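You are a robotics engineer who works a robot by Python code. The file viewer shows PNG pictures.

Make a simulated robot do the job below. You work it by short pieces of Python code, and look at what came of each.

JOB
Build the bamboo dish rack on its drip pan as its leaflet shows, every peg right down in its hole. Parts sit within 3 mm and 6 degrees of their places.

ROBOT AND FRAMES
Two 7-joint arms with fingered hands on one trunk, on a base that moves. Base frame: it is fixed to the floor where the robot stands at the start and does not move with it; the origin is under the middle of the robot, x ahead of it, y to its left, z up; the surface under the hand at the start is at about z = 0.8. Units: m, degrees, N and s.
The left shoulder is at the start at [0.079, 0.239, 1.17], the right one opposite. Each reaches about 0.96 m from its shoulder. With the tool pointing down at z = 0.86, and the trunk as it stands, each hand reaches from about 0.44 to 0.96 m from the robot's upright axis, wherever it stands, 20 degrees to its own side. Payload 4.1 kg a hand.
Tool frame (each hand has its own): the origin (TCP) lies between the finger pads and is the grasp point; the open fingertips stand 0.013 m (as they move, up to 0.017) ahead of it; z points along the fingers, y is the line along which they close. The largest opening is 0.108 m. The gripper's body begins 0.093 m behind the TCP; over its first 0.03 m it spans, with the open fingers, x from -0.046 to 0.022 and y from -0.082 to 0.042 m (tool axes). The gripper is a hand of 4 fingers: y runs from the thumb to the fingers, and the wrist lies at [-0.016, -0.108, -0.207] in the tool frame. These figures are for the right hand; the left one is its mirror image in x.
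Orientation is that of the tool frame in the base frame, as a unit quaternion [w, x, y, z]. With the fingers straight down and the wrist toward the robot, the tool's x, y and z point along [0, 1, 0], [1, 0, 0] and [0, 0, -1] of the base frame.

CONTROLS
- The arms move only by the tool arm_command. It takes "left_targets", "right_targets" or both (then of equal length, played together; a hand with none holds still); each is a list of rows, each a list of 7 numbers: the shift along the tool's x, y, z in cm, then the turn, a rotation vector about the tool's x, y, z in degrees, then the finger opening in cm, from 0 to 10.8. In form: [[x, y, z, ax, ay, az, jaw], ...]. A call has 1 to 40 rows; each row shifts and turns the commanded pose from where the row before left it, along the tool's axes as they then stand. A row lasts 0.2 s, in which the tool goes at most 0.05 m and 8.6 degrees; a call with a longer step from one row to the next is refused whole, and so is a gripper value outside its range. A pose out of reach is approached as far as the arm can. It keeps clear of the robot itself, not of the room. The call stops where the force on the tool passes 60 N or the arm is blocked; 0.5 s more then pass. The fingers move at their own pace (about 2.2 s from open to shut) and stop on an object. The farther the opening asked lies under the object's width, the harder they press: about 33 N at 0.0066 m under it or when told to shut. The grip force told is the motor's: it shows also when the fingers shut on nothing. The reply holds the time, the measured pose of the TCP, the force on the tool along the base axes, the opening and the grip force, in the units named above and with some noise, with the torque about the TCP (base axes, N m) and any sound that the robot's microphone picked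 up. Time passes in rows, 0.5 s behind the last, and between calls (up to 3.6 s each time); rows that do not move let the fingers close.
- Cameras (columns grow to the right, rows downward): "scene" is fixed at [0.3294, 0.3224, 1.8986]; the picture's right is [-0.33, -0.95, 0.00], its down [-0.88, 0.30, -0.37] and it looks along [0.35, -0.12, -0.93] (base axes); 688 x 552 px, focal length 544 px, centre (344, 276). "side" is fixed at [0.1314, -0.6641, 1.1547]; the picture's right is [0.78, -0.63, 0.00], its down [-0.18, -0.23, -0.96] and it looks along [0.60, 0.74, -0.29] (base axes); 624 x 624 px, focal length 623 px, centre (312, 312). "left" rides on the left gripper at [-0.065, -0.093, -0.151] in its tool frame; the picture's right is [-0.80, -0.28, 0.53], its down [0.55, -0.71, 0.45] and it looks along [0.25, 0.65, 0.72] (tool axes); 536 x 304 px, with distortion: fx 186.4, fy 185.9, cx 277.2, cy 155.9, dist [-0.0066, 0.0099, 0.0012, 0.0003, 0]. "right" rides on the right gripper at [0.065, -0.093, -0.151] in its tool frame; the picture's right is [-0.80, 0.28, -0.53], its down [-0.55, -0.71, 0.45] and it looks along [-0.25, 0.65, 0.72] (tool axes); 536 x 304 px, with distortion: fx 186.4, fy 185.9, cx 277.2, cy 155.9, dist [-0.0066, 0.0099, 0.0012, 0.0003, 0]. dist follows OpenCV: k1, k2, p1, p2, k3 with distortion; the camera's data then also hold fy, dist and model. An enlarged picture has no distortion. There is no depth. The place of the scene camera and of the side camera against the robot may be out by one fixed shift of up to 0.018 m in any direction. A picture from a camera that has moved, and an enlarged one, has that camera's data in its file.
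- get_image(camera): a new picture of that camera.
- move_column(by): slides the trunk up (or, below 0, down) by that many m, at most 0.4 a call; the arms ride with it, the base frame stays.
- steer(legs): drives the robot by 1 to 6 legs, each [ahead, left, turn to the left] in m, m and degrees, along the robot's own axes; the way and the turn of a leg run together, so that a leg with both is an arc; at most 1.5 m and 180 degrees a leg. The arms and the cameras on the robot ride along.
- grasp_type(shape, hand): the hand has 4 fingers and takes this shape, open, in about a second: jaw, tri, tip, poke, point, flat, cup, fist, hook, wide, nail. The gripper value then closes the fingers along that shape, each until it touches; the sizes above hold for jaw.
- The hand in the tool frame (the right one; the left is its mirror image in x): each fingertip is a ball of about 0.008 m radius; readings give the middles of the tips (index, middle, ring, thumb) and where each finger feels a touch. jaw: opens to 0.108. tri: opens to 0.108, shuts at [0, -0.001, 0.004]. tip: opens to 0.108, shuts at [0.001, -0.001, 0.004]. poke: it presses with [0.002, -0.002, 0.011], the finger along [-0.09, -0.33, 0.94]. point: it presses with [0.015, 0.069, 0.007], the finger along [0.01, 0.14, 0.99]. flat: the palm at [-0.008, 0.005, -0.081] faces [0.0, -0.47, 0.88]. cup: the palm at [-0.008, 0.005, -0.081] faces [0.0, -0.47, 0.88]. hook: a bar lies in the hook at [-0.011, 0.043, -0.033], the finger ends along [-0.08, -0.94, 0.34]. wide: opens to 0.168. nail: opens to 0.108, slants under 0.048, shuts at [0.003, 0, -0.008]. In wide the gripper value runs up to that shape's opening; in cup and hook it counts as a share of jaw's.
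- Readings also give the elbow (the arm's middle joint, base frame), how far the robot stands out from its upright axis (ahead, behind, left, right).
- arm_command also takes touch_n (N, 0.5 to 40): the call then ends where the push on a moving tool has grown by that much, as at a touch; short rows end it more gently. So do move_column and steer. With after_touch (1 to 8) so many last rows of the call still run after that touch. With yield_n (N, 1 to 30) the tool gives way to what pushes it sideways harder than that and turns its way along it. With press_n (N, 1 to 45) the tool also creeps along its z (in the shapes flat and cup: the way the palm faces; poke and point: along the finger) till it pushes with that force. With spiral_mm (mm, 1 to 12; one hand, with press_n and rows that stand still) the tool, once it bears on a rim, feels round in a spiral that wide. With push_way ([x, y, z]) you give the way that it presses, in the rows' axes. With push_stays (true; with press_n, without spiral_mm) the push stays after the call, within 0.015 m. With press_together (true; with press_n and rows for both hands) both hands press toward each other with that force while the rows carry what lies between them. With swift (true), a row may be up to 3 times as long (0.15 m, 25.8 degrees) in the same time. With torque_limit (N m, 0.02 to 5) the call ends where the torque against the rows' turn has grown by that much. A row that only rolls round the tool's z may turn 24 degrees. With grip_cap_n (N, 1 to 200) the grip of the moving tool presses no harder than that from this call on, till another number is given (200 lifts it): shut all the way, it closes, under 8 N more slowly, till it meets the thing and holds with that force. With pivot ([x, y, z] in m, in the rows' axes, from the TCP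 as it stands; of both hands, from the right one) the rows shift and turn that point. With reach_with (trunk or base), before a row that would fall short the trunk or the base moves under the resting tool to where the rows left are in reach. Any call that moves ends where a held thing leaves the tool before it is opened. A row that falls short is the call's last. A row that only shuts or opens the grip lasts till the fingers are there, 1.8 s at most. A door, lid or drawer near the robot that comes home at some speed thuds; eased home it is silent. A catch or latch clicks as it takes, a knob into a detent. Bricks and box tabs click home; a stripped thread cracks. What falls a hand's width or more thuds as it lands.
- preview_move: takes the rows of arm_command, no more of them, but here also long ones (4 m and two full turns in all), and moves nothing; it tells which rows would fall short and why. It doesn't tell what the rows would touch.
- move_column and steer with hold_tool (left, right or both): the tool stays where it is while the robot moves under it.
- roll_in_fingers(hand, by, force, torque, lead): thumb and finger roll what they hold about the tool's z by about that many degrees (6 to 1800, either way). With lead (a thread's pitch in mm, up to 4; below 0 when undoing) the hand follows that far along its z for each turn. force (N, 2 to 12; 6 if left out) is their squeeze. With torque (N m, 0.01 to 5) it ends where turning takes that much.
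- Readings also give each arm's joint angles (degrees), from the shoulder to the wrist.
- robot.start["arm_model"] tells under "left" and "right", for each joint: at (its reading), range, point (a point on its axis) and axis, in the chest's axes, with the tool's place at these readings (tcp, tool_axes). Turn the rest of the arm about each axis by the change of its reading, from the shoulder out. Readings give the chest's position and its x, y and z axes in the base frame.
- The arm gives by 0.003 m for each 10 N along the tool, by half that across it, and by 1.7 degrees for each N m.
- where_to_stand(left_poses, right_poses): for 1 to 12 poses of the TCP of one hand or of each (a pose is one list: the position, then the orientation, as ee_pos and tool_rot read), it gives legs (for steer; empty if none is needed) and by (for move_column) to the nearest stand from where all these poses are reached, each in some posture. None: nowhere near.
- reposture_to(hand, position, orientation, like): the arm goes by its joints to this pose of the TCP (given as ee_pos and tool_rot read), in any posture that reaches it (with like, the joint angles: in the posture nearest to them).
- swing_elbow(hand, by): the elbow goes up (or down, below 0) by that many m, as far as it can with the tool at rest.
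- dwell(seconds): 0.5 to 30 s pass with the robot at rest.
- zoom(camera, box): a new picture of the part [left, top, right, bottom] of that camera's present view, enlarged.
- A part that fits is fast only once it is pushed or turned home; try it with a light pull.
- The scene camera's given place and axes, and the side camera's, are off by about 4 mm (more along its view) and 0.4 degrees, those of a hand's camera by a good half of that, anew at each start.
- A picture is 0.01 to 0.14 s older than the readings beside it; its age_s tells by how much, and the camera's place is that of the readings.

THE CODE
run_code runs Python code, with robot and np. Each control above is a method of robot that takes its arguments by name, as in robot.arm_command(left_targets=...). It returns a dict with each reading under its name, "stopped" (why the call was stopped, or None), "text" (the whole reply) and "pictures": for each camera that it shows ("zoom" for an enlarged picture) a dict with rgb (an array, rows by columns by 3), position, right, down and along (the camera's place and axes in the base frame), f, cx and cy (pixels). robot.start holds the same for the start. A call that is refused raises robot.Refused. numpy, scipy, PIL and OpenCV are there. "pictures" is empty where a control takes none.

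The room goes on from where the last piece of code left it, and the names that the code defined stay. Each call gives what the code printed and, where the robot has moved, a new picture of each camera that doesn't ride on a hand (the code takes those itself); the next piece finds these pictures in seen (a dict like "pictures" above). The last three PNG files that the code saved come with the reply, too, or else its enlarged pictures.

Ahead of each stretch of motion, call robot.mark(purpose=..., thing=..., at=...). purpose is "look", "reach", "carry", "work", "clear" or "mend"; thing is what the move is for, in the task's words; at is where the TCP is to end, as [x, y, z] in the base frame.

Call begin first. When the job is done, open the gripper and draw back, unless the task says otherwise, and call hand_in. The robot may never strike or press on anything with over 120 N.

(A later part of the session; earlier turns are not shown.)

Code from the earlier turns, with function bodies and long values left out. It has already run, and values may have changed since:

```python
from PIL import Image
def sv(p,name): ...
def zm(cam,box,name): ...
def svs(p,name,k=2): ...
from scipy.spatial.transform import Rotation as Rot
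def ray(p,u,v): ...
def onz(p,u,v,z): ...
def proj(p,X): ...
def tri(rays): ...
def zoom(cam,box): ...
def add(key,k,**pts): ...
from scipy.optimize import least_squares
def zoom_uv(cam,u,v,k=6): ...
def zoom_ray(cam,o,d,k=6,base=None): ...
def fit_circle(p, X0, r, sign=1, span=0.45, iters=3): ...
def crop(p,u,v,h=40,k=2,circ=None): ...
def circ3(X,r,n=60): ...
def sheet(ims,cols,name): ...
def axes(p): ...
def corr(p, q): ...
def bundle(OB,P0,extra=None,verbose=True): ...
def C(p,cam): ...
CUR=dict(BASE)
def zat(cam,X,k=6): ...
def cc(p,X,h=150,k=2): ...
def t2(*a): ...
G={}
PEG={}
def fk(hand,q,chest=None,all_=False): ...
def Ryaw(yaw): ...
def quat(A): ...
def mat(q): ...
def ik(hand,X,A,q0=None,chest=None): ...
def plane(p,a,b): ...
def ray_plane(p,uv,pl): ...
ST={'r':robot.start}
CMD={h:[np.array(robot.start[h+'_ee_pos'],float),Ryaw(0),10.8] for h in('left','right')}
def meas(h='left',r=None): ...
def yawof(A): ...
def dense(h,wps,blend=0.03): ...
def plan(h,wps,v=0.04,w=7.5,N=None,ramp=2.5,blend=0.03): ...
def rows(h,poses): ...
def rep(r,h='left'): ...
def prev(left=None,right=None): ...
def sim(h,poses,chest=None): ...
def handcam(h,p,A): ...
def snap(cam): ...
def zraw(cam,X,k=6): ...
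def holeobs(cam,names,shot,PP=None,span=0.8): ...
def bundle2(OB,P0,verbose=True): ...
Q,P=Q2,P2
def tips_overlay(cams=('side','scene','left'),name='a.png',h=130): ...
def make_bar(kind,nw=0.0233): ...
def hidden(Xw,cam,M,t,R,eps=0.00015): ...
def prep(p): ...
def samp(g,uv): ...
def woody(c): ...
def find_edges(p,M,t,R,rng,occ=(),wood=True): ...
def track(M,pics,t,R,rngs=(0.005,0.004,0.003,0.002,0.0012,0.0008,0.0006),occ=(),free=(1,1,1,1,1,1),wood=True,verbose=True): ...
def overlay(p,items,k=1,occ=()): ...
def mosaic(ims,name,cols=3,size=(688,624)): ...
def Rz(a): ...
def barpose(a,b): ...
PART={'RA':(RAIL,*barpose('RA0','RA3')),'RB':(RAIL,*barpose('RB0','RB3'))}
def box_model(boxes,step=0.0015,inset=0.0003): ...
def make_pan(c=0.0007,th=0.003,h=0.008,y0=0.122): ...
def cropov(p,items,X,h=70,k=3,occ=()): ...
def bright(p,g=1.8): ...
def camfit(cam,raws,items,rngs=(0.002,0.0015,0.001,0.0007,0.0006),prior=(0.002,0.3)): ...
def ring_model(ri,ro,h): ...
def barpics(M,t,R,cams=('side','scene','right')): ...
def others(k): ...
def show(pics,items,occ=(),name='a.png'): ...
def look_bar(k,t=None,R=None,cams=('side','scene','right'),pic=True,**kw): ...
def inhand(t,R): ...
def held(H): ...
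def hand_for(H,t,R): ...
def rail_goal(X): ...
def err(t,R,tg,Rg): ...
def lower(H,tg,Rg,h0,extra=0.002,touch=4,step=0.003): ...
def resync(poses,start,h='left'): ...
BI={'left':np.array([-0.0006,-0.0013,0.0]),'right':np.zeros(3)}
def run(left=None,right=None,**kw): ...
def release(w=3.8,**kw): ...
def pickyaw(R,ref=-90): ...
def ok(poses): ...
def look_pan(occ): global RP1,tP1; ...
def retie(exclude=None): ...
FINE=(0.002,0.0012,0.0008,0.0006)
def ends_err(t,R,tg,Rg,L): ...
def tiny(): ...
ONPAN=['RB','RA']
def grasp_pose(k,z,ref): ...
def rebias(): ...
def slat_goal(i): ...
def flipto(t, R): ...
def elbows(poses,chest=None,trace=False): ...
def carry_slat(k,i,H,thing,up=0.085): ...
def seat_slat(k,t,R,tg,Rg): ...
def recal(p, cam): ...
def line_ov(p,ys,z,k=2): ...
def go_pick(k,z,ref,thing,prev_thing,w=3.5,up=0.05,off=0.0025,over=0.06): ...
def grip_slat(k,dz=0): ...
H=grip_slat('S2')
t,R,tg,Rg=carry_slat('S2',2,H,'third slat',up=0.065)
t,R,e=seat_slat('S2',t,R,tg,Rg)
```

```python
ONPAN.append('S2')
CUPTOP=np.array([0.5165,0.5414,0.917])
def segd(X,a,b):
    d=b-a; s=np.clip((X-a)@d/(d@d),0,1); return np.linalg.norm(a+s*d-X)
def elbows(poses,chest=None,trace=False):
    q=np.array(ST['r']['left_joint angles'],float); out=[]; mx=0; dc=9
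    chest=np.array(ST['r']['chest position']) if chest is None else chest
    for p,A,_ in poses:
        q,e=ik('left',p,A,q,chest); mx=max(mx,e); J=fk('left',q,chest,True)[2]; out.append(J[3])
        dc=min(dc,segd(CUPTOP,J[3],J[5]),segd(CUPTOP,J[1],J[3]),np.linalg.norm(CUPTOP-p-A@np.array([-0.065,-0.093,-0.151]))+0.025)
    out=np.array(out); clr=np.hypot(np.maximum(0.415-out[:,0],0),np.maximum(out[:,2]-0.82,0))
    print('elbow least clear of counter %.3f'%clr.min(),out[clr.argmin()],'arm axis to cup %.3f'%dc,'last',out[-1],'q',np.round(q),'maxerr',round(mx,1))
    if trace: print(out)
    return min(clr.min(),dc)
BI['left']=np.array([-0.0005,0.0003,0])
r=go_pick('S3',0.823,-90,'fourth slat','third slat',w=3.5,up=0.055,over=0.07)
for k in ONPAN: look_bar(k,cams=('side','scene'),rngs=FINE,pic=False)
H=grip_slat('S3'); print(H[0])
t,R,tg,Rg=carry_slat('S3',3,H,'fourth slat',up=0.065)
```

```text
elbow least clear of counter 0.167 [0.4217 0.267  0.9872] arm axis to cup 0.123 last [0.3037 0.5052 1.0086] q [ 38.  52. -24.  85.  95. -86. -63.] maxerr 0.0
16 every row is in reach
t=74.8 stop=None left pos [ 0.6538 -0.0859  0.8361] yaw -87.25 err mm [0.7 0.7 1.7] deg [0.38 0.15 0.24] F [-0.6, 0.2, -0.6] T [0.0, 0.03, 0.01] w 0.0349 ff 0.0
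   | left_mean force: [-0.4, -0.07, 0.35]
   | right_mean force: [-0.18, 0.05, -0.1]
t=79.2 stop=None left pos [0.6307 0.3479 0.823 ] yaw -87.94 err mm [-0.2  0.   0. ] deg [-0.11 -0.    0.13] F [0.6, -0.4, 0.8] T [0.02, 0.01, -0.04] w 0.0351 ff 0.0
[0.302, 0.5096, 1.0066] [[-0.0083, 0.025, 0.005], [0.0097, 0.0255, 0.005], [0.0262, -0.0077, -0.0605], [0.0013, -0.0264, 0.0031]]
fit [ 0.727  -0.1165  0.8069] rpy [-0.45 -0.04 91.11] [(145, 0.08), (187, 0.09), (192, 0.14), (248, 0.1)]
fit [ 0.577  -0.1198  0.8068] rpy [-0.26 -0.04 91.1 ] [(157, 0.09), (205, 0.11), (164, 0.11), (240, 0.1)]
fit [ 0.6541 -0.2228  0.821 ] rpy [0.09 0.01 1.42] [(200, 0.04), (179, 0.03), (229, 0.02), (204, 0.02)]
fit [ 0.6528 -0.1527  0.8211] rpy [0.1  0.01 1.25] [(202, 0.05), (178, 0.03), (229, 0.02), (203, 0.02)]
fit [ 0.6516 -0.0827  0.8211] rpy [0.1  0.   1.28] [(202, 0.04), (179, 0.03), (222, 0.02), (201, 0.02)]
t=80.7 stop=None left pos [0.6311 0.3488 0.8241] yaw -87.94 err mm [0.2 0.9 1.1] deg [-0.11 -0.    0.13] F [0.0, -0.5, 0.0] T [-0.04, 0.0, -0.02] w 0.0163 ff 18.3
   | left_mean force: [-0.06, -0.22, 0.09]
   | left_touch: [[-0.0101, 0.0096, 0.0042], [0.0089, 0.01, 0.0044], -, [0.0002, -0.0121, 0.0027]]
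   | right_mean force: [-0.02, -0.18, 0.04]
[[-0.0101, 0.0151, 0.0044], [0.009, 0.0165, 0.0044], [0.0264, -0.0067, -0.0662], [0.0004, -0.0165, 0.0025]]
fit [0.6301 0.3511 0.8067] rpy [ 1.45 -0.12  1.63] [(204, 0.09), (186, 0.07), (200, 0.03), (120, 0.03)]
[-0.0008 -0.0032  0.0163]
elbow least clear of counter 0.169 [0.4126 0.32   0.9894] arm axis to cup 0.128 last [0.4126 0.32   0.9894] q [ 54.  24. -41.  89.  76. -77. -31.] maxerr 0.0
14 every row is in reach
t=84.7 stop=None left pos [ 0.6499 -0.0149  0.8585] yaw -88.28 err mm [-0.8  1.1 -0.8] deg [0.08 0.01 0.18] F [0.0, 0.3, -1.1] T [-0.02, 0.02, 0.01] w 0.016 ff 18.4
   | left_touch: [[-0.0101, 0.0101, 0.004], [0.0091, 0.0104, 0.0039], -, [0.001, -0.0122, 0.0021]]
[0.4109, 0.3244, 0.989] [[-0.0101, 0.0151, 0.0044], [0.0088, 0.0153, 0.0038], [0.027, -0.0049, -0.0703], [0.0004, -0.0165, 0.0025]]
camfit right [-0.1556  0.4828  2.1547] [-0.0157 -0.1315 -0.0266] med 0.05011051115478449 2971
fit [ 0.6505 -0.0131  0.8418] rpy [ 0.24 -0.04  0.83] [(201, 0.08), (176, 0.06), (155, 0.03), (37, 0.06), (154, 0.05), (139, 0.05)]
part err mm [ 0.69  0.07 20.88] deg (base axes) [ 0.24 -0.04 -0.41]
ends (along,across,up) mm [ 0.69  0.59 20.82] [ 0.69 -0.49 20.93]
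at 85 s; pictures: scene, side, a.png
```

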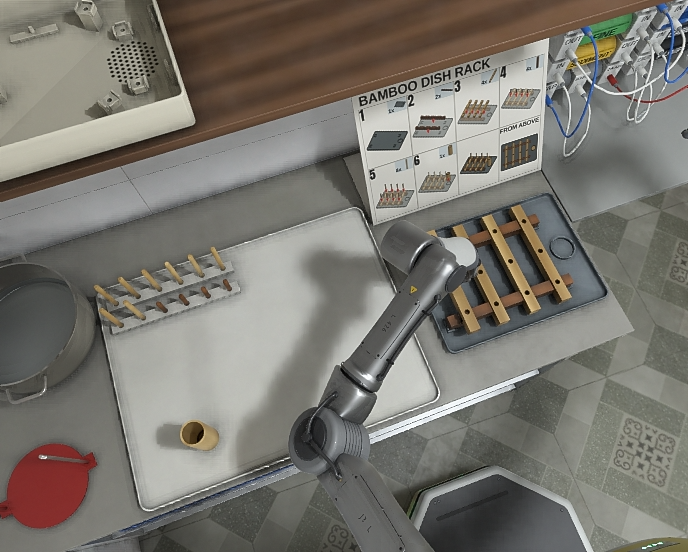

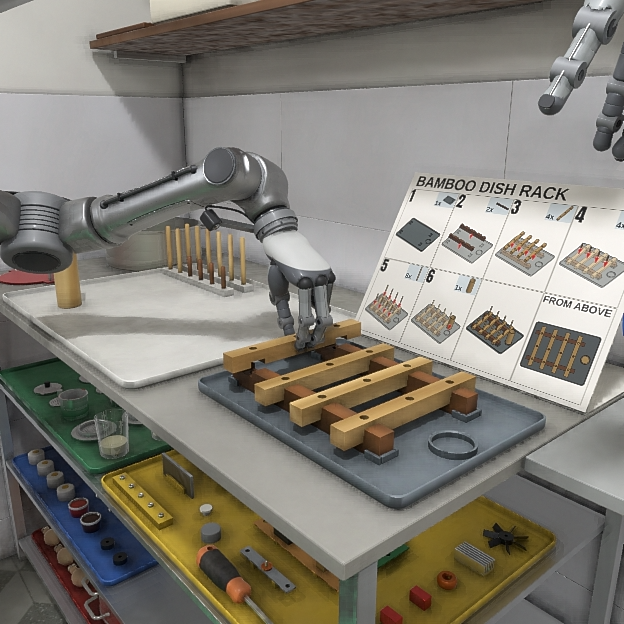

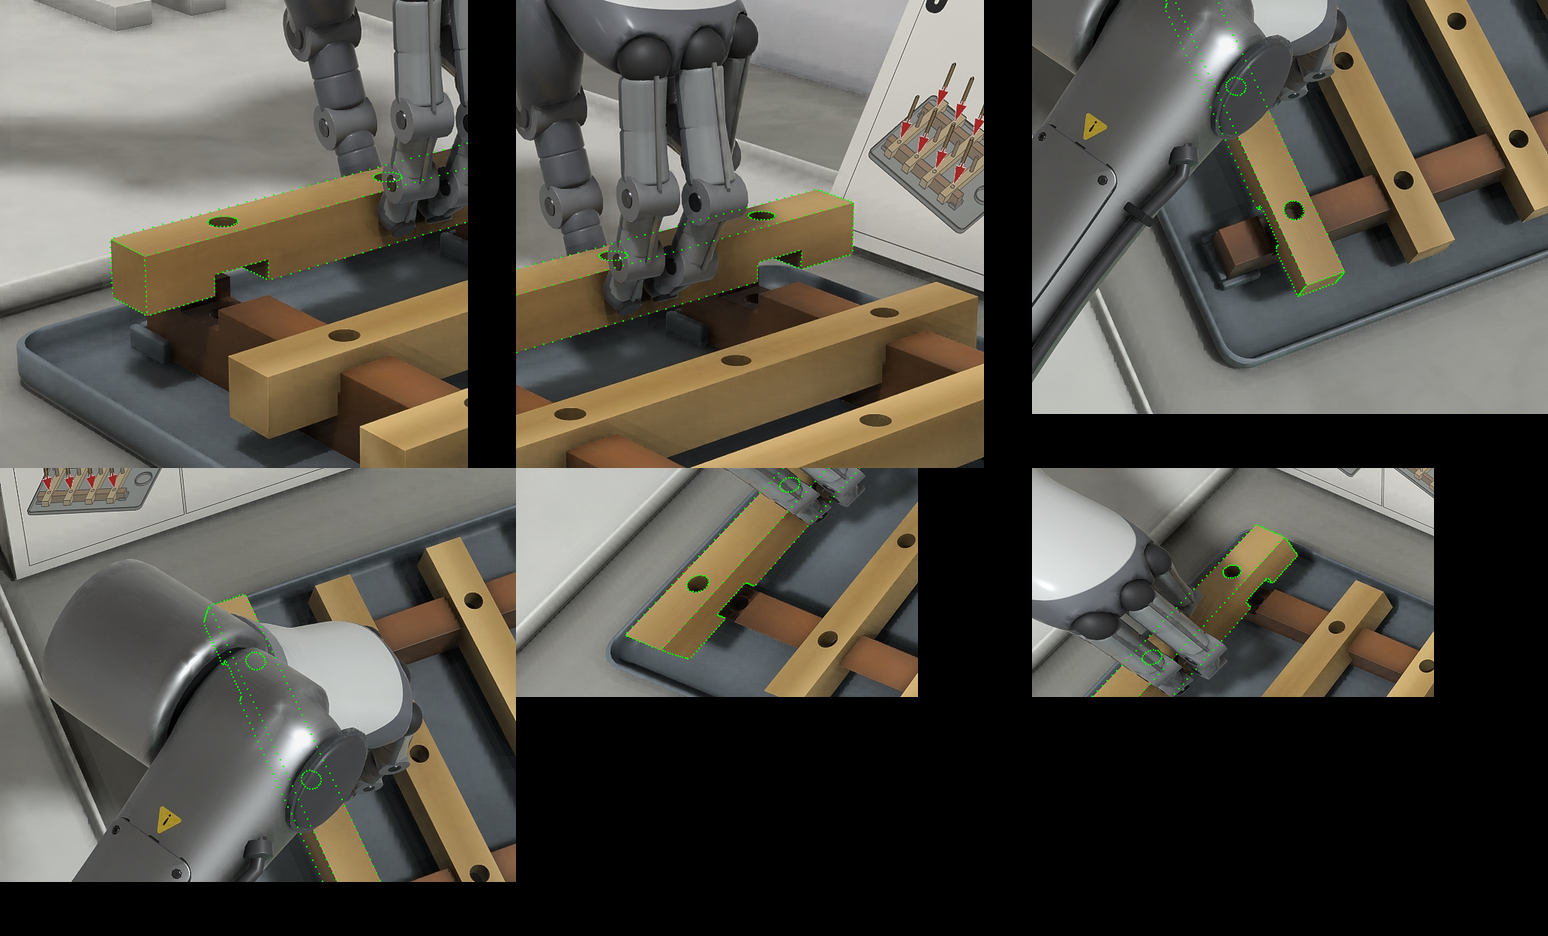

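```python
t,R,e=seat_slat('S3',t,R,tg,Rg)
```

```text
t=85.8 stop=None left pos [ 0.6501 -0.0162  0.8483] yaw -88.28 err mm [ 0.  -0.2 -0.7] deg [ 0.32  0.08 -0.23] F [0.0, -0.4, -0.3] T [-0.03, 0.04, -0.01] w 0.0159 ff 18.0
   | left_touch: [[-0.0101, 0.0103, 0.0044], [0.009, 0.0096, 0.0048], -, [0.0002, -0.0121, 0.0026]]
camfit right [-0.102   0.6291  2.1881] [-0.0021 -0.1424 -0.0182] med 0.05056978289900903 2968
fit [ 0.6501 -0.0133  0.8315] rpy [ 0.52 -0.    0.8 ] [(190, 0.07), (162, 0.06), (156, 0.03), (39, 0.03), (154, 0.05), (136, 0.04)]
part err mm [ 0.29 -0.11 10.53] deg (base axes) [ 0.52  0.01 -0.43]
ends (along,across,up) mm [ 0.29  0.45 10.53] [ 0.29 -0.69 10.53]
t=87.9 stop=stopped in row 5 (left hand): the force on the tool changed by as much as was asked; the commanded pose now lies on the row's line, as far along as the tool got left pos [ 0.6503 -0.0149  0.8375] yaw -87.59 err mm [0.4 0.8 1. ] deg [0.27 0.09 0.02] F [-0.8, -1.0, 0.9] T [0.01, 0.03, -0.03] w 0.0161 ff 18.0
   | left_touch: [[-0.0104, 0.0102, 0.0039], [0.0079, 0.0108, 0.0044], -, [-0.0008, -0.0117, 0.003]]
camfit right [-0.1647  1.0126  2.2715] [ 0.0273 -0.1379 -0.002 ] med 0.056959493833536344 3059
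fit [ 0.65   -0.0127  0.8212] rpy [-0.17  0.02  1.29] [(173, 0.06), (138, 0.04), (139, 0.04), (48, 0.04), (143, 0.04), (117, 0.04)]
part err mm [0.14 0.45 0.24] deg (base axes) [-0.17  0.02  0.05]
ends (along,across,up) mm [0.15 0.38 0.27] [0.15 0.51 0.21]
at 88 s; pictures: scene, side, a.png
```

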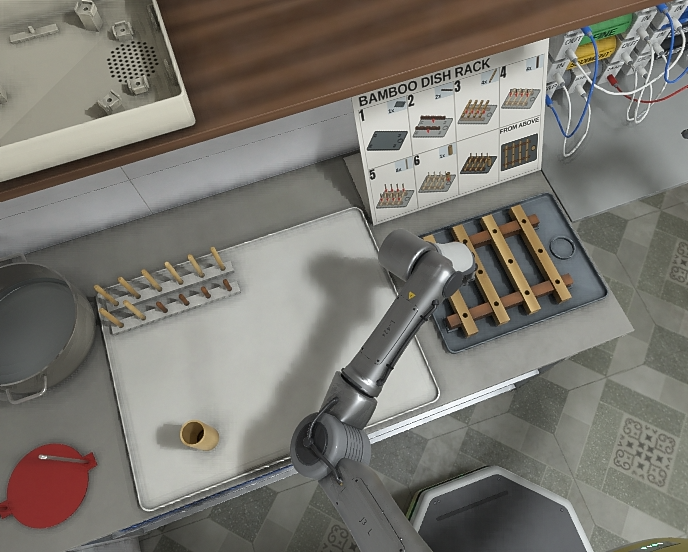

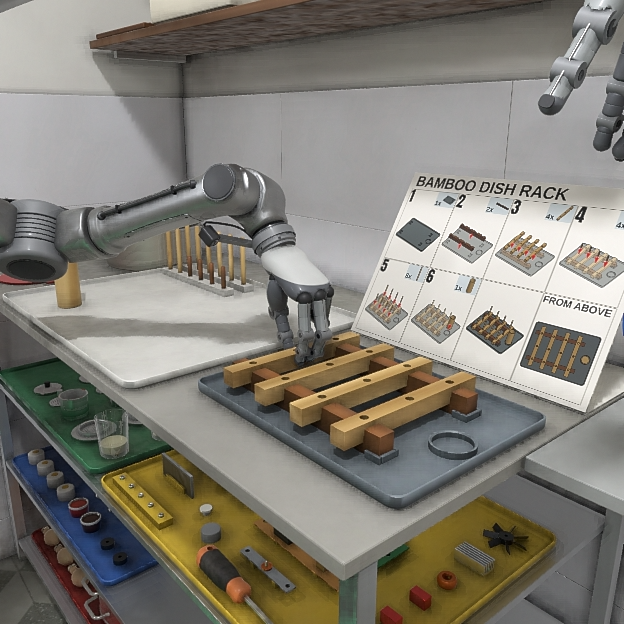

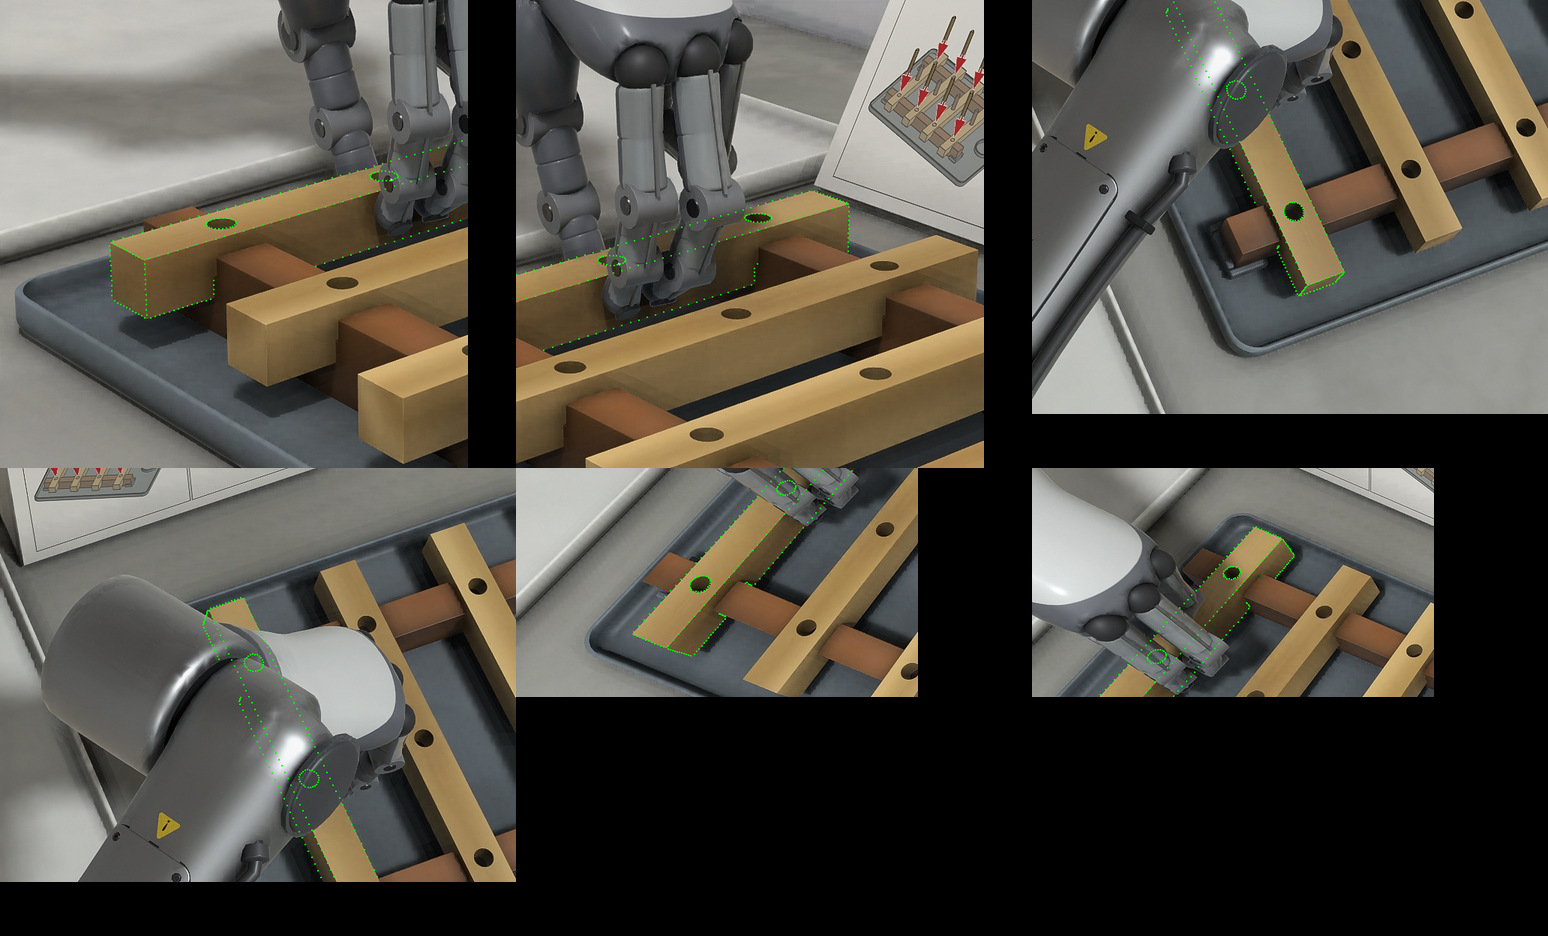

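```python
ONPAN.append('S3')
p0,A=meas(); c=p0+A@np.array([0.01,0.01,-0.05])
HP={'side':zat('side',c,6),'right':zat('right',c,6)}
snap('left'); HP['left']=zat('left',p0+A@np.array([0,0,-0.03]),2.5)
def grid(p,k,step=50):
    im=Image.fromarray(np.clip(p['rgb']*1.3,0,255).astype(np.uint8)).resize((p['rgb'].shape[1]*k,p['rgb'].shape[0]*k),Image.BICUBIC); return im
grid(HP['side'],2).save('a.png'); grid(HP['right'],2).save('b.png'); grid(HP['left'],2).save('c.png')
HPpose=(p0,A); print(ST['r']['left_fingertips'])
```

```text
[[-0.0101, 0.0151, 0.0044], [0.0088, 0.0153, 0.0038], [0.027, -0.0049, -0.0703], [0.0008, -0.018, 0.0026]]
at 88 s; pictures: a.png, b.png, c.png
```

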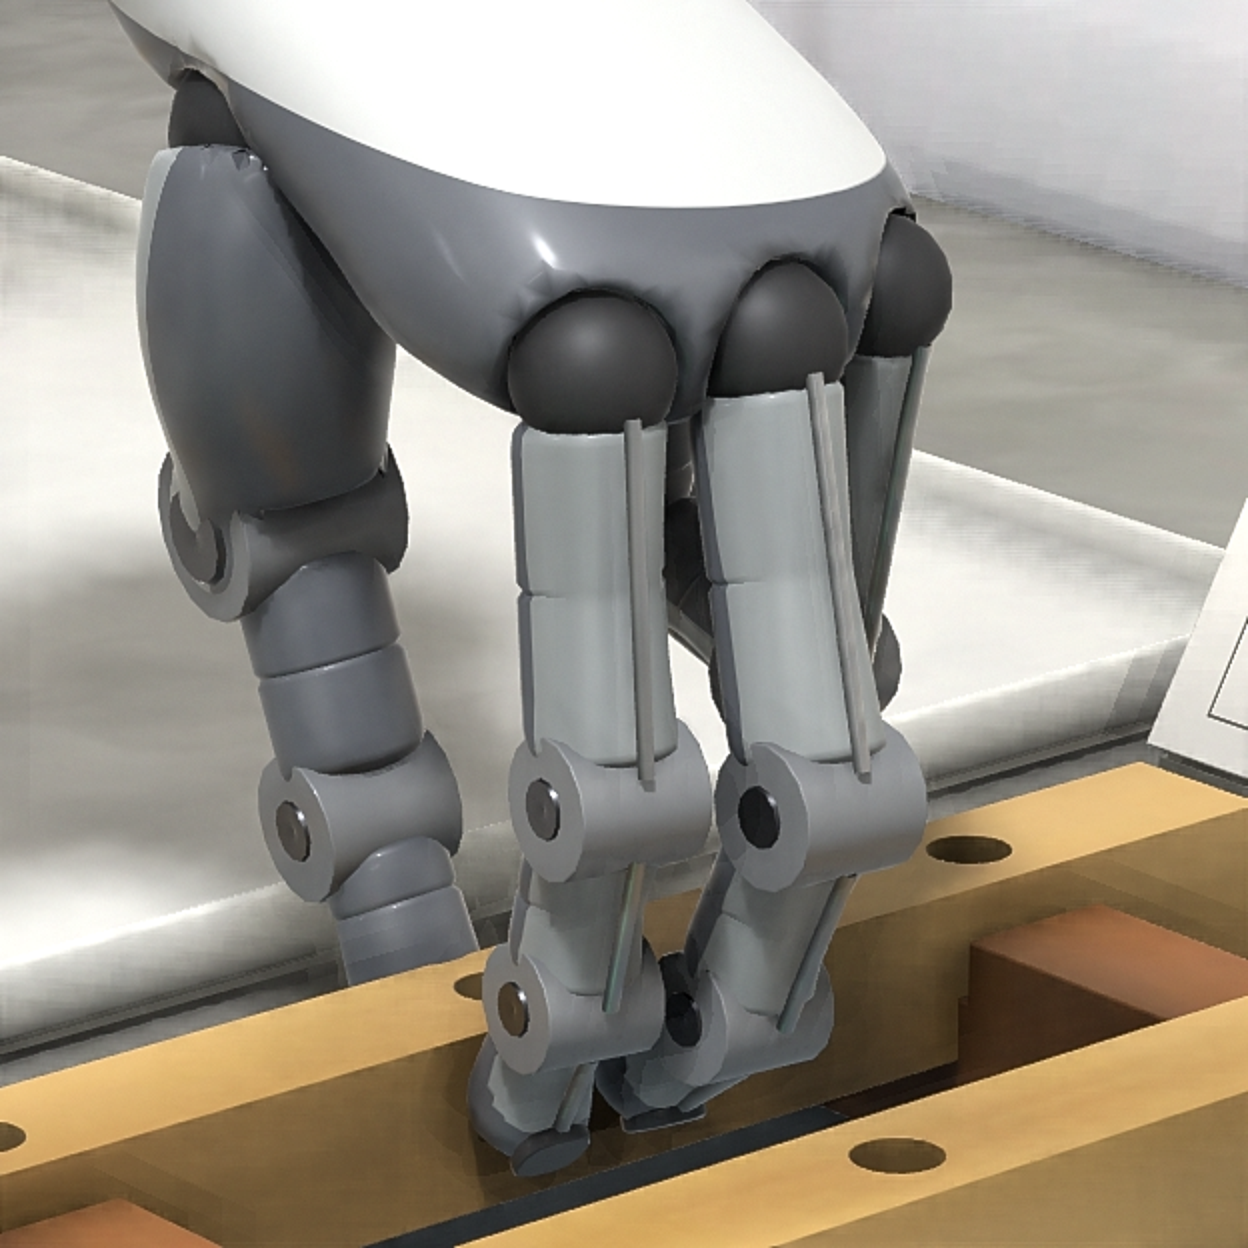

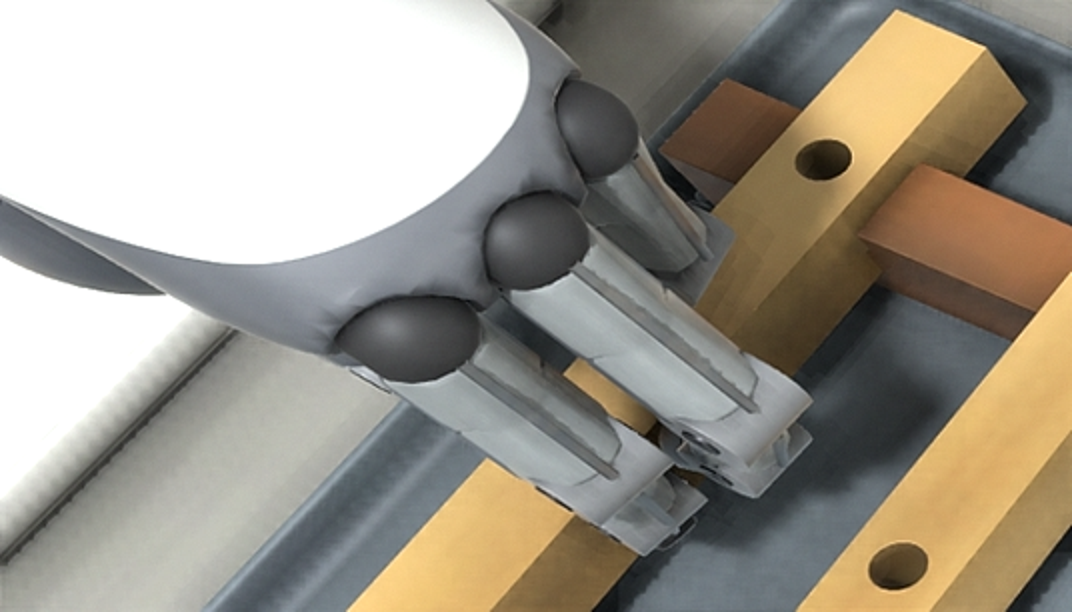

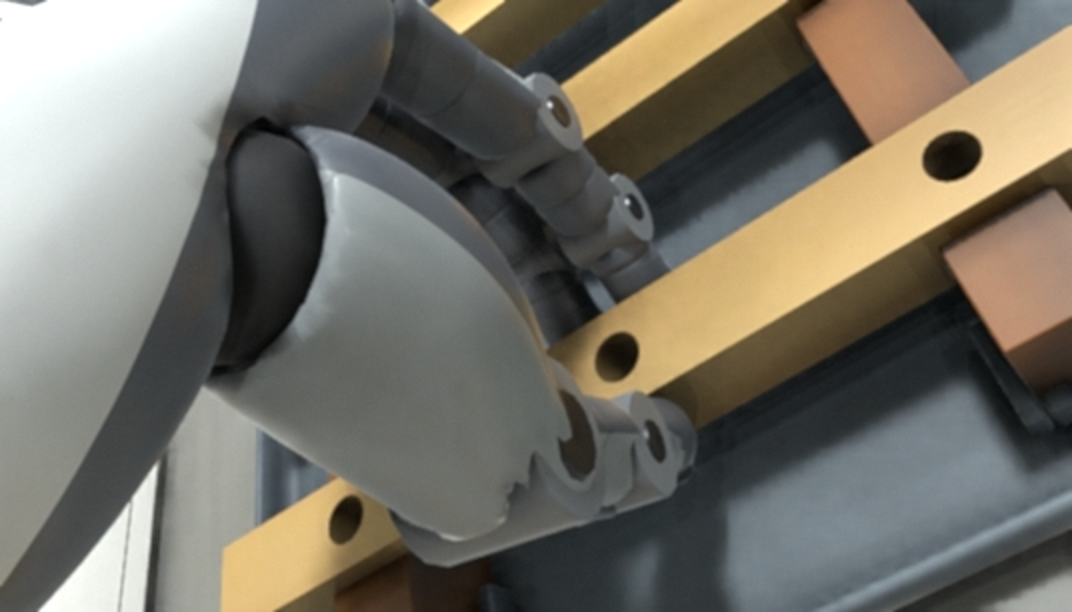

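```python
p0,A=HPpose
def tt(nm,*a):
    X,r=t2(*[(HP[c],u/2,v/2) for c,u,v in a]); print(nm,np.round(A.T@(X-p0)*1000,1),r)
tt('idx PIP cap',('side',540,808),('left',559,111))
tt('idx DIP cap',('side',511,1009),('left',634,207))
tt('th IP cap',('side',291,831),('left',655,441))
tt('th MCP cap',('side',192,540),('left',578,435))
tt('mid PIP cap',('side',757,816),('right',697,443))
tt('mid DIP cap',('side',680,1018),('right',714,478))
tt('idx MCP',('side',593,372),('right',408,322))
tt('mid MCP',('side',782,338),('right',530,228))
tt('ring MCP',('side',885,287),('right',583,122))
tt('mid tendon end',('side',865,778),('right',750,408))
tt('idx tendon end',('side',648,787),('right',612,474))
tt('ring tendon top',('side',925,347),('right',637,143))
tt('ring tendon end',('side',872,668),('right',706,255))
tt('mid PIP outer corner',('side',927,815),('right',812,400))
tt('ring PIP outer corner',('side',901,668),('right',733,228))
```

```text
idx PIP cap [-20.8  30.2 -39.3] [0.29 0.29]
idx DIP cap [-18.7  21.8 -13. ] [0.23 0.23]
th IP cap [ -9.1 -30.  -20.3] [0.3 0.3]
th MCP cap [-13.7 -41.5 -54.9] [0.43 0.43]
mid PIP cap [  0.   43.3 -36.9] [0.18 0.18]
mid DIP cap [ 0.5 29.3 -9.3] [0.02 0.02]
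idx MCP [ -9.6  28.2 -87.4] [0.05 0.05]
mid MCP [ 13.5  33.8 -88.2] [0.1 0.1]
ring MCP [ 34.9  28.3 -89.4] [0.13 0.13]
mid tendon end [  9.4  50.7 -41.2] [0.56 0.56]
idx tendon end [-12.3  38.6 -42.1] [0.41 0.41]
ring tendon top [ 37.1  32.6 -82.7] [0.17 0.17]
ring tendon end [ 34.   25.3 -43.6] [0.61 0.61]
mid PIP outer corner [ 16.2  54.5 -35.8] [0.24 0.24]
ring PIP outer corner [ 41.6  23.1 -41.3] [0.12 0.12]
at 88 s; pictures: none, as the robot has not moved
```

```python
# re-measure pegs with the final calibration
def recal_all(p,cam): return recal(p,cam)
Gd=recal(G['d'],'side'); Gs={k:recal(G[k],'scene') for k in('s1','s2')}
for nm,a,k,b in [('B0',(602,190),'s1',(401,40)),('B1',(528,172),'s1',(263,85)),('B2',(459,154),'s1',(126,130)),('B4',(330,123),'s2',(274,29)),('B5',(270,109),'s2',(131,76)),
                 ('F0',(486,363),'s1',(476,234)),('F1',(415,341),'s1',(344,278)),('F2',(348,320),'s1',(211,323)),('F3',(283,300),'s1',(77,368)),('F4',(214,137),'s2',(306,168)),('F5',(155,122),'s2',(162,216))]:
    PEG[nm]=t2((Gd,*a),(Gs[k],*b))[0]
PEG['B3']=(PEG['B2']+PEG['B4'])/2
for k in sorted(PEG): print(k,PEG[k])
SL=['S4','S1','S2','S3']
def hole(i,j): M,t,R=PART[SL[i]]; return t+R@np.array([0.075*(j-1),0,0.022])
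ch0=np.array(ST['r']['chest position'])
def simseq(dx,dy,dz,seq):
    ch=ch0+[dx,dy,dz]; q=np.array(ST['r']['left_joint angles'],float); p=CMD['left'][0]+[dx,dy,dz+0.06]; y=-88
    for nm,X,yaw in seq:
        dc=9;mx=0;ec=9
        for s in np.linspace(0,1,9)[1:]:
            q,e=ik('left',p+(np.array(X)-p)*s+[0,0,0.06*np.sin(np.pi*s)],Ryaw(y+(yaw-y)*s),q,ch); J=fk('left',q,ch,True)[2]; mx=max(mx,e)
            dc=min(dc,segd(CUPTOP,J[3],J[5]),segd(CUPTOP,J[1],J[3])); ec=min(ec,np.hypot(max(0.415-J[3][0],0),max(J[3][2]-0.82,0)))
        p=np.array(X);y=yaw; print(f'  {nm:5s}',np.round(q).astype(int),'elbow',np.round(J[3],2),'cup %.3f counter %.3f err %.1f'%(dc,ec,mx))
seq=[('F0',PEG['F0']-[0,0,.004],-34),('h0',hole(0,1)+[0,0,0.04],-34),('F3',PEG['F3']-[0,0,.004],-34),('h3',hole(3,1)+[0,0,0.04],-34),('B0',PEG['B0']-[0,0,.006],-10),('h02',hole(0,2)+[0,0,0.09],-25),
     ('B5',PEG['B5']-[0,0,.006],15),('h00',hole(0,0)+[0,0,0.09],-35),('F5',PEG['F5']-[0,0,.006],0),('h30',hole(3,0)+[0,0,0.09],-30),('cup',[0.5165,0.5414,0.90],-40),('ring',[0.654,-0.288,0.90],-40)]
for c in[(0.07,0.02,0),(0.07,0.02,0.06)]: print(c); simseq(*c,seq)
```

```text
B0 [0.8463 0.4248 0.9206]
B1 [0.8452 0.4713 0.9207]
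B2 [0.8439 0.5168 0.9213]
B3 [0.8431 0.5628 0.9213]
B4 [0.8423 0.6088 0.9213]
B5 [0.8414 0.6551 0.9211]
F0 [0.7961 0.4239 0.8662]
F1 [0.7952 0.4699 0.8662]
F2 [0.7941 0.5157 0.8662]
F3 [0.7929 0.5614 0.8663]
F4 [0.7923 0.6079 0.9211]
F5 [0.7912 0.6537 0.9211]
(0.07, 0.02, 0)
  F0    [ 38  52 -22  84  70 -69 -15] elbow [0.38 0.52 1.01] cup 0.120 counter 0.194 err 0.0
  h0    [ 59  -3 -58  87  24 -84  49] elbow [0.47 0.15 0.97] cup 0.131 counter 0.146 err 0.0
  F3    [ 42  54 -14  61  77 -73 -38] elbow [0.39 0.53 1.04] cup 0.131 counter 0.141 err 0.0
  h3    [ 43  19 -47 116  28 -92  38] elbow [0.43 0.32 0.92] cup 0.134 counter 0.097 err 0.0
  B0    [ 44  45 -19  80  49 -75  10] elbow [0.42 0.48 1.01] cup 0.136 counter 0.113 err 0.0
  h02   [ 68  -5 -50  73  25 -84  49] elbow [0.49 0.12 1.02] cup 0.144 counter 0.180 err 0.0
  B5    [ 50  51 -14  50  46 -66   7] elbow [0.42 0.51 1.06] cup 0.142 counter 0.168 err 0.0
  h00   [ 59  -4 -58 101  24 -97  55] elbow [0.47 0.15 0.98] cup 0.145 counter 0.141 err 0.0
  F5    [ 40  55  -5  63  55 -72  -8] elbow [0.38 0.54 1.04] cup 0.148 counter 0.137 err 0.0
  h30   [  44   18  -49  131   27 -107   50] elbow [0.44 0.31 0.92] cup 0.152 counter 0.101 err 0.0
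  cup   [   4   41   35  118   74 -108  -30] elbow [0.19 0.52 0.9 ] cup 0.185 counter 0.088 err 23.5
  ring  [ 60 -15 -49  74  20 -82  36] elbow [0.44 0.08 0.98] cup 0.189 counter 0.072 err 0.0
(0.07, 0.02, 0.06)
  F0    [ 36  49 -24  79  68 -63 -18] elbow [0.37 0.51 1.05] cup 0.144 counter 0.231 err 0.0
  h0    [ 52  -5 -58  82  17 -79  45] elbow [0.44 0.15 0.99] cup 0.157 counter 0.164 err 0.0
  F3    [ 41  51 -15  56  77 -68 -44] elbow [0.39 0.52 1.08] cup 0.154 counter 0.160 err 0.0
  h3    [ 36  16 -46 112  21 -87  32] elbow [0.4  0.31 0.94] cup 0.155 counter 0.120 err 0.0
  B0    [ 41  41 -18  77  45 -70   7] elbow [0.41 0.47 1.04] cup 0.163 counter 0.132 err 0.0
  h02   [ 61  -9 -50  69  18 -79  46] elbow [0.46 0.12 1.05] cup 0.173 counter 0.197 err 0.0
  B5    [ 48  47 -12  45  44 -60   4] elbow [0.43 0.49 1.1 ] cup 0.167 counter 0.183 err 0.0
  h00   [ 50  -6 -59  98  16 -93  49] elbow [0.43 0.15 0.99] cup 0.166 counter 0.150 err 0.0
  F5    [ 38  51  -4  59  53 -67 -11] elbow [0.38 0.53 1.07] cup 0.169 counter 0.147 err 0.0
  h30   [  35   14  -50  127   17 -102   42] elbow [0.39 0.3  0.93] cup 0.175 counter 0.115 err 0.0
  cup   [   2   36   33  116   68 -104  -37] elbow [0.18 0.49 0.93] cup 0.207 counter 0.122 err 10.7
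  ring  [ 51 -21 -44  68   9 -77  28] elbow [0.4  0.06 1.01] cup 0.201 counter 0.104 err 0.0
at 88 s; pictures: none, as the robot has not moved
```

```python
p0,A0,_=CMD['left']; p0=p0.copy()
robot.mark(purpose='clear',thing='fourth slat',at=[float(x) for x in p0+[0,0.05,0.085]])
release(3.4)
r=run(plan('left',[(p0+[0,0,0.05],A0,3.4,0.025),(p0+[0,0.06,0.09],-78,2.4)]))
before={h:(meas(h),[x.copy() if hasattr(x,'copy') else x for x in CMD[h]]) for h in CMD}; b0=np.array(r['robot x, y, heading'])
robot.mark(purpose='reach',thing='short pegs',at=[float(x) for x in CMD['left'][0]+[0.06,0.02,0]])
r=robot.steer(legs=[[0.06,0.02,0]]); ST['r']=r; print(r['text'])
```

```text
t=89.4 stop=None left pos [ 0.6504 -0.0146  0.8371] yaw -87.59 err mm [ 0.5  1.1 -0.7] deg [ 0.05 -0.03  0.02] F [-0.9, 0.1, -0.4] T [0.02, 0.02, 0.05] w 0.0339 ff 0.0
   | left_mean force: [-0.03, -0.42, 0.6]
   | right_mean force: [0.1, 0.1, 0.18]
t=91.1 stop=None left pos [0.6498 0.0441 0.9276] yaw -78.18 err mm [-0.1 -0.2 -0.2] deg [ 0.24 -0.09 -0.18] F [0.4, 0.1, -0.4] T [-0.01, 0.01, 0.01] w 0.0241 ff 0.1
time: 92.7
left_ee_pos: [0.7082, 0.0644, 0.9283]
left_tool_rot: [-0.002, 0.995, 0.103, 0.001]
left_contact_force: [1.0, -0.3, -0.2]
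left_wrist_torque: [0.02, -0.01, -0.01]
left_gripper_width: 0.0234
left_finger_force: 0.0
left_shape: tri
left_fingertips: [[-0.0082, 0.0195, 0.0055], [0.0097, 0.0192, 0.0038], [0.0268, -0.0079, -0.0598], [0.0004, -0.0213, 0.0031]]
left_joint angles: [54.3, 32.7, -36.3, 101.1, 75.1, -81.1, -16.0]
left_elbow: [0.4673, 0.3939, 1.0136]
right_ee_pos: [0.6781, -0.3908, 1.1518]
right_tool_rot: [-0.194, 0.698, 0.689, 0.008]
right_contact_force: [1.3, -0.2, 0.7]
right_wrist_torque: [-0.01, -0.05, -0.03]
right_gripper_width: 0.1078
right_finger_force: 0.1
right_shape: jaw
right_fingertips: [[0.0091, 0.0609, 0.0034], [-0.0094, 0.0617, 0.0039], [-0.0275, 0.0624, -0.0007], [-0.0067, -0.0606, 0.0013]]
right_joint angles: [70.3, 83.0, -46.4, 75.1, -77.1, 85.4, -162.7]
right_elbow: [0.324, -0.5509, 1.243]
trunk travel left (down, up): [-0.674, 0.266]
robot x, y, heading: [0.0595, 0.0175, -0.2]
stands out: [0.708, 0.289, 0.454, 0.638]
chest position: [0.0644, 0.0193, 1.167]
chest axes: [[1.0, 0.0002, -0.004], [-0.0002, 1.0, 0.0014], [0.004, -0.0014, 1.0]]
at 93 s; pictures: scene, side
```

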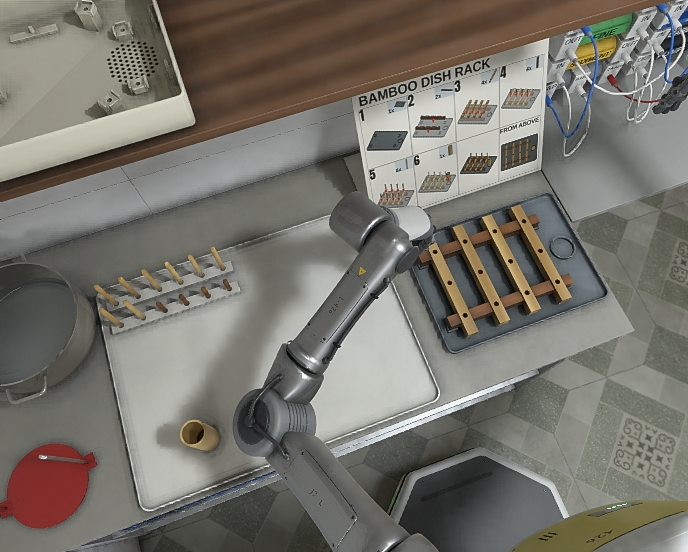

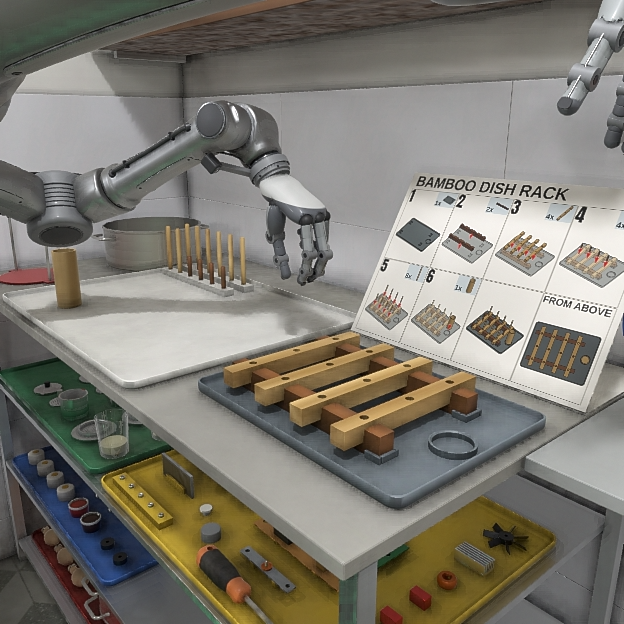

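```python
for h in CMD:
    p,A=meas(h); CMD[h]=[p,Rz(-0.15)@before[h][1][1],CMD[h][2]]; BI[h]=np.zeros(3)
for k in ONPAN: look_bar(k,cams=('side','scene'),rngs=FINE,pic=False)
for i in range(4): err(*PART[SL[i]][1:],*slat_goal(i))
QL0=Q['left'].copy()
snap('left'); raws=[zraw('left',hole(i,j),3) for i,j in[(3,0),(3,1),(1,0),(1,1)]]
q=camfit('left',raws,[PART[k]+(True,) for k in ONPAN],rngs=(0.005,0.003,0.002,0.0012,0.0008,0.0006),prior=(0.002,0.2))
a=corr(CUR['left'],QL0); b=corr(CUR['left'],q); p0,A=meas()
Rw=axes(b)@axes(a).T; print('tcp world minus reading mm',(b['position']+Rw@(p0-a['position'])-p0)*1000,np.degrees(Rot.from_matrix(Rw).as_rotvec()))
retie()
def peg_model(cam,t,R,L,r=0.0045,ch=0.001,zr=None):
    o=R.T@(cam-t); d=np.hypot(o[0],o[1]); a0=np.arctan2(o[1],o[0]); da=np.arccos(r/d); pts=[];tan=[]
    z0,z1=zr or (0.002,L-0.002)
    for s in(-1,1):
        for z in np.arange(z0,z1,0.0015): pts.append([r*np.cos(a0+s*da),r*np.sin(a0+s*da),z]); tan.append([0,0,1])
    if z0<0.003:
        for a in a0+np.linspace(-1.1,1.1,11):
            el=np.arctan2(o[2],d*np.cos(a-a0))
            rr,z=(r,ch) if el>np.radians(45) else (r-ch,0)
            pts.append([rr*np.cos(a),rr*np.sin(a),z]); tan.append([-np.sin(a),np.cos(a),0])
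    if z1>L-0.003:
        for a in a0+np.pi+np.linspace(-1.1,1.1,11):
            el=np.arctan2(o[2]-L,d*np.cos(a-a0-np.pi))
            rr,z=(r,L-ch) if el>np.radians(45) else (r-ch,L)
            pts.append([rr*np.cos(a),rr*np.sin(a),z]); tan.append([-np.sin(a),np.cos(a),0])
    return dict(pts=np.array(pts),tan=np.array(tan,float),boxes=[])
def track_peg(pics,t,R,L,r=0.0045,rngs=(0.004,0.003,0.002,0.0012,0.0008,0.0006),zr=None,occ=(),fit_r=False,verbose=True):
    t=np.array(t,float); c=np.array([0,0,L/2])
    for rng in rngs:
        Ms=[peg_model(p['position'],t,R,L,r,zr=zr) for p in pics]
        Es=[find_edges(p,M,t,R,rng,occ) for p,M in zip(pics,Ms)]
        def pose(x):
            R2=R@Rot.from_rotvec([x[3]*0.03,x[4]*0.03,0]).as_matrix(); return t+R@c+x[:3]*0.001-R2@c,R2
        def res(x):
            t2_,R2=pose(x); k=np.array([1,1,0])*(x[5]*0.001/r if fit_r else 0)+1
            return np.concatenate([((proj(p,(M['pts'][i]*k)@R2.T+t2_)-e)*n).sum(1)*w for p,M,(i,e,n,w) in zip(pics,Ms,Es) if len(i)]+[x*0.02])
        s=least_squares(res,np.zeros(6),loss='cauchy',f_scale=max(rng*200,0.12)); t,R=pose(s.x)
        if fit_r: r+=s.x[5]*0.001
    if verbose:
        k=0;out=[]
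        for (i,e,n,w) in Es:
            rr=s.fun[k:k+len(i)];k+=len(i); out.append((len(i),round(float(np.median(np.abs(rr))),2) if len(i) else None))
        print('peg foot',t,'top',t+R[:,2]*L,'lean deg',np.round(np.degrees(R[:2,2]),2),'r %.2f'%(r*1000),out)
    return t,R
def show_peg(pics,t,R,L,name='a.png',r=0.0045,X=None):
    ims=[]
    for p in pics:
        k=2 if p['rgb'].shape[0]<400 or L<0.1 else 1
        im=overlay(p,[(peg_model(p['position'],t,R,L,r),t,R)],k); u,v=proj(p,t+R[:,2]*L*0.45 if X is None else X)[0]*k
        ims.append(im.crop((int(u)-200,int(v)-290,int(u)+200,int(v)+290)))
    sheet(ims,len(ims),name)
for nm,L in[('F0',0.06),('B0',0.115)]:
    t=PEG[nm]-[0,0,L]; pics=[zat(c,PEG[nm]-[0,0,L/2]) for c in('side','scene')]
    t,R=track_peg(pics,t,np.eye(3),L,zr=(0.017,L),rngs=FINE,fit_r=True)
    show_peg(pics,t,R,L,name=nm+'.png')
```

```text
fit [ 0.7271 -0.1164  0.8068] rpy [-0.43 -0.04 91.1 ] [(145, 0.09), (106, 0.09), (178, 0.09), (158, 0.15)]
fit [ 0.577  -0.1197  0.8068] rpy [-0.21 -0.04 91.1 ] [(157, 0.08), (131, 0.08), (160, 0.09), (147, 0.13)]
fit [ 0.6541 -0.2228  0.821 ] rpy [0.08 0.01 1.41] [(200, 0.04), (179, 0.03), (229, 0.02), (205, 0.02)]
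fit [ 0.6528 -0.1527  0.8211] rpy [0.1  0.01 1.24] [(202, 0.05), (178, 0.03), (229, 0.02), (203, 0.02)]
fit [ 0.6516 -0.0827  0.8211] rpy [0.11 0.01 1.27] [(202, 0.05), (179, 0.04), (226, 0.02), (200, 0.02)]
fit [ 0.6499 -0.0127  0.8211] rpy [ 0.08 -0.    1.25] [(205, 0.05), (179, 0.03), (225, 0.02), (156, 0.02)]
part err mm [0.16 0.21 0.28] deg (base axes) [0.08 0.02 0.14]
part err mm [0.25 0.38 0.29] deg (base axes) [ 0.1   0.01 -0.03]
part err mm [0.33 0.35 0.27] deg (base axes) [ 0.11  0.01 -0.  ]
part err mm [0.05 0.33 0.25] deg (base axes) [ 0.08 -0.   -0.02]
camfit left [-1.2677  2.0852  0.0355] [-0.0639  0.0615 -0.1595] med 0.16936640541950004 3469
tcp world minus reading mm [ 1.706   1.739  -0.4959] [0.0172 0.1348 0.1218]
camfit right [-0.8079 -0.7348  1.4016] [-0.0038  0.0215 -0.0589] med 0.04858000041868998 2926
peg foot [0.7963 0.4242 0.8058] top [0.7961 0.424  0.8658] lean deg [-0.2  -0.13] r 4.80 [(69, 0.04), (67, 0.08)]
peg foot [0.8463 0.4254 0.806 ] top [0.8461 0.425  0.921 ] lean deg [-0.08 -0.16] r 4.85 [(143, 0.04), (141, 0.03)]
at 93 s; pictures: F0.png, B0.png
```

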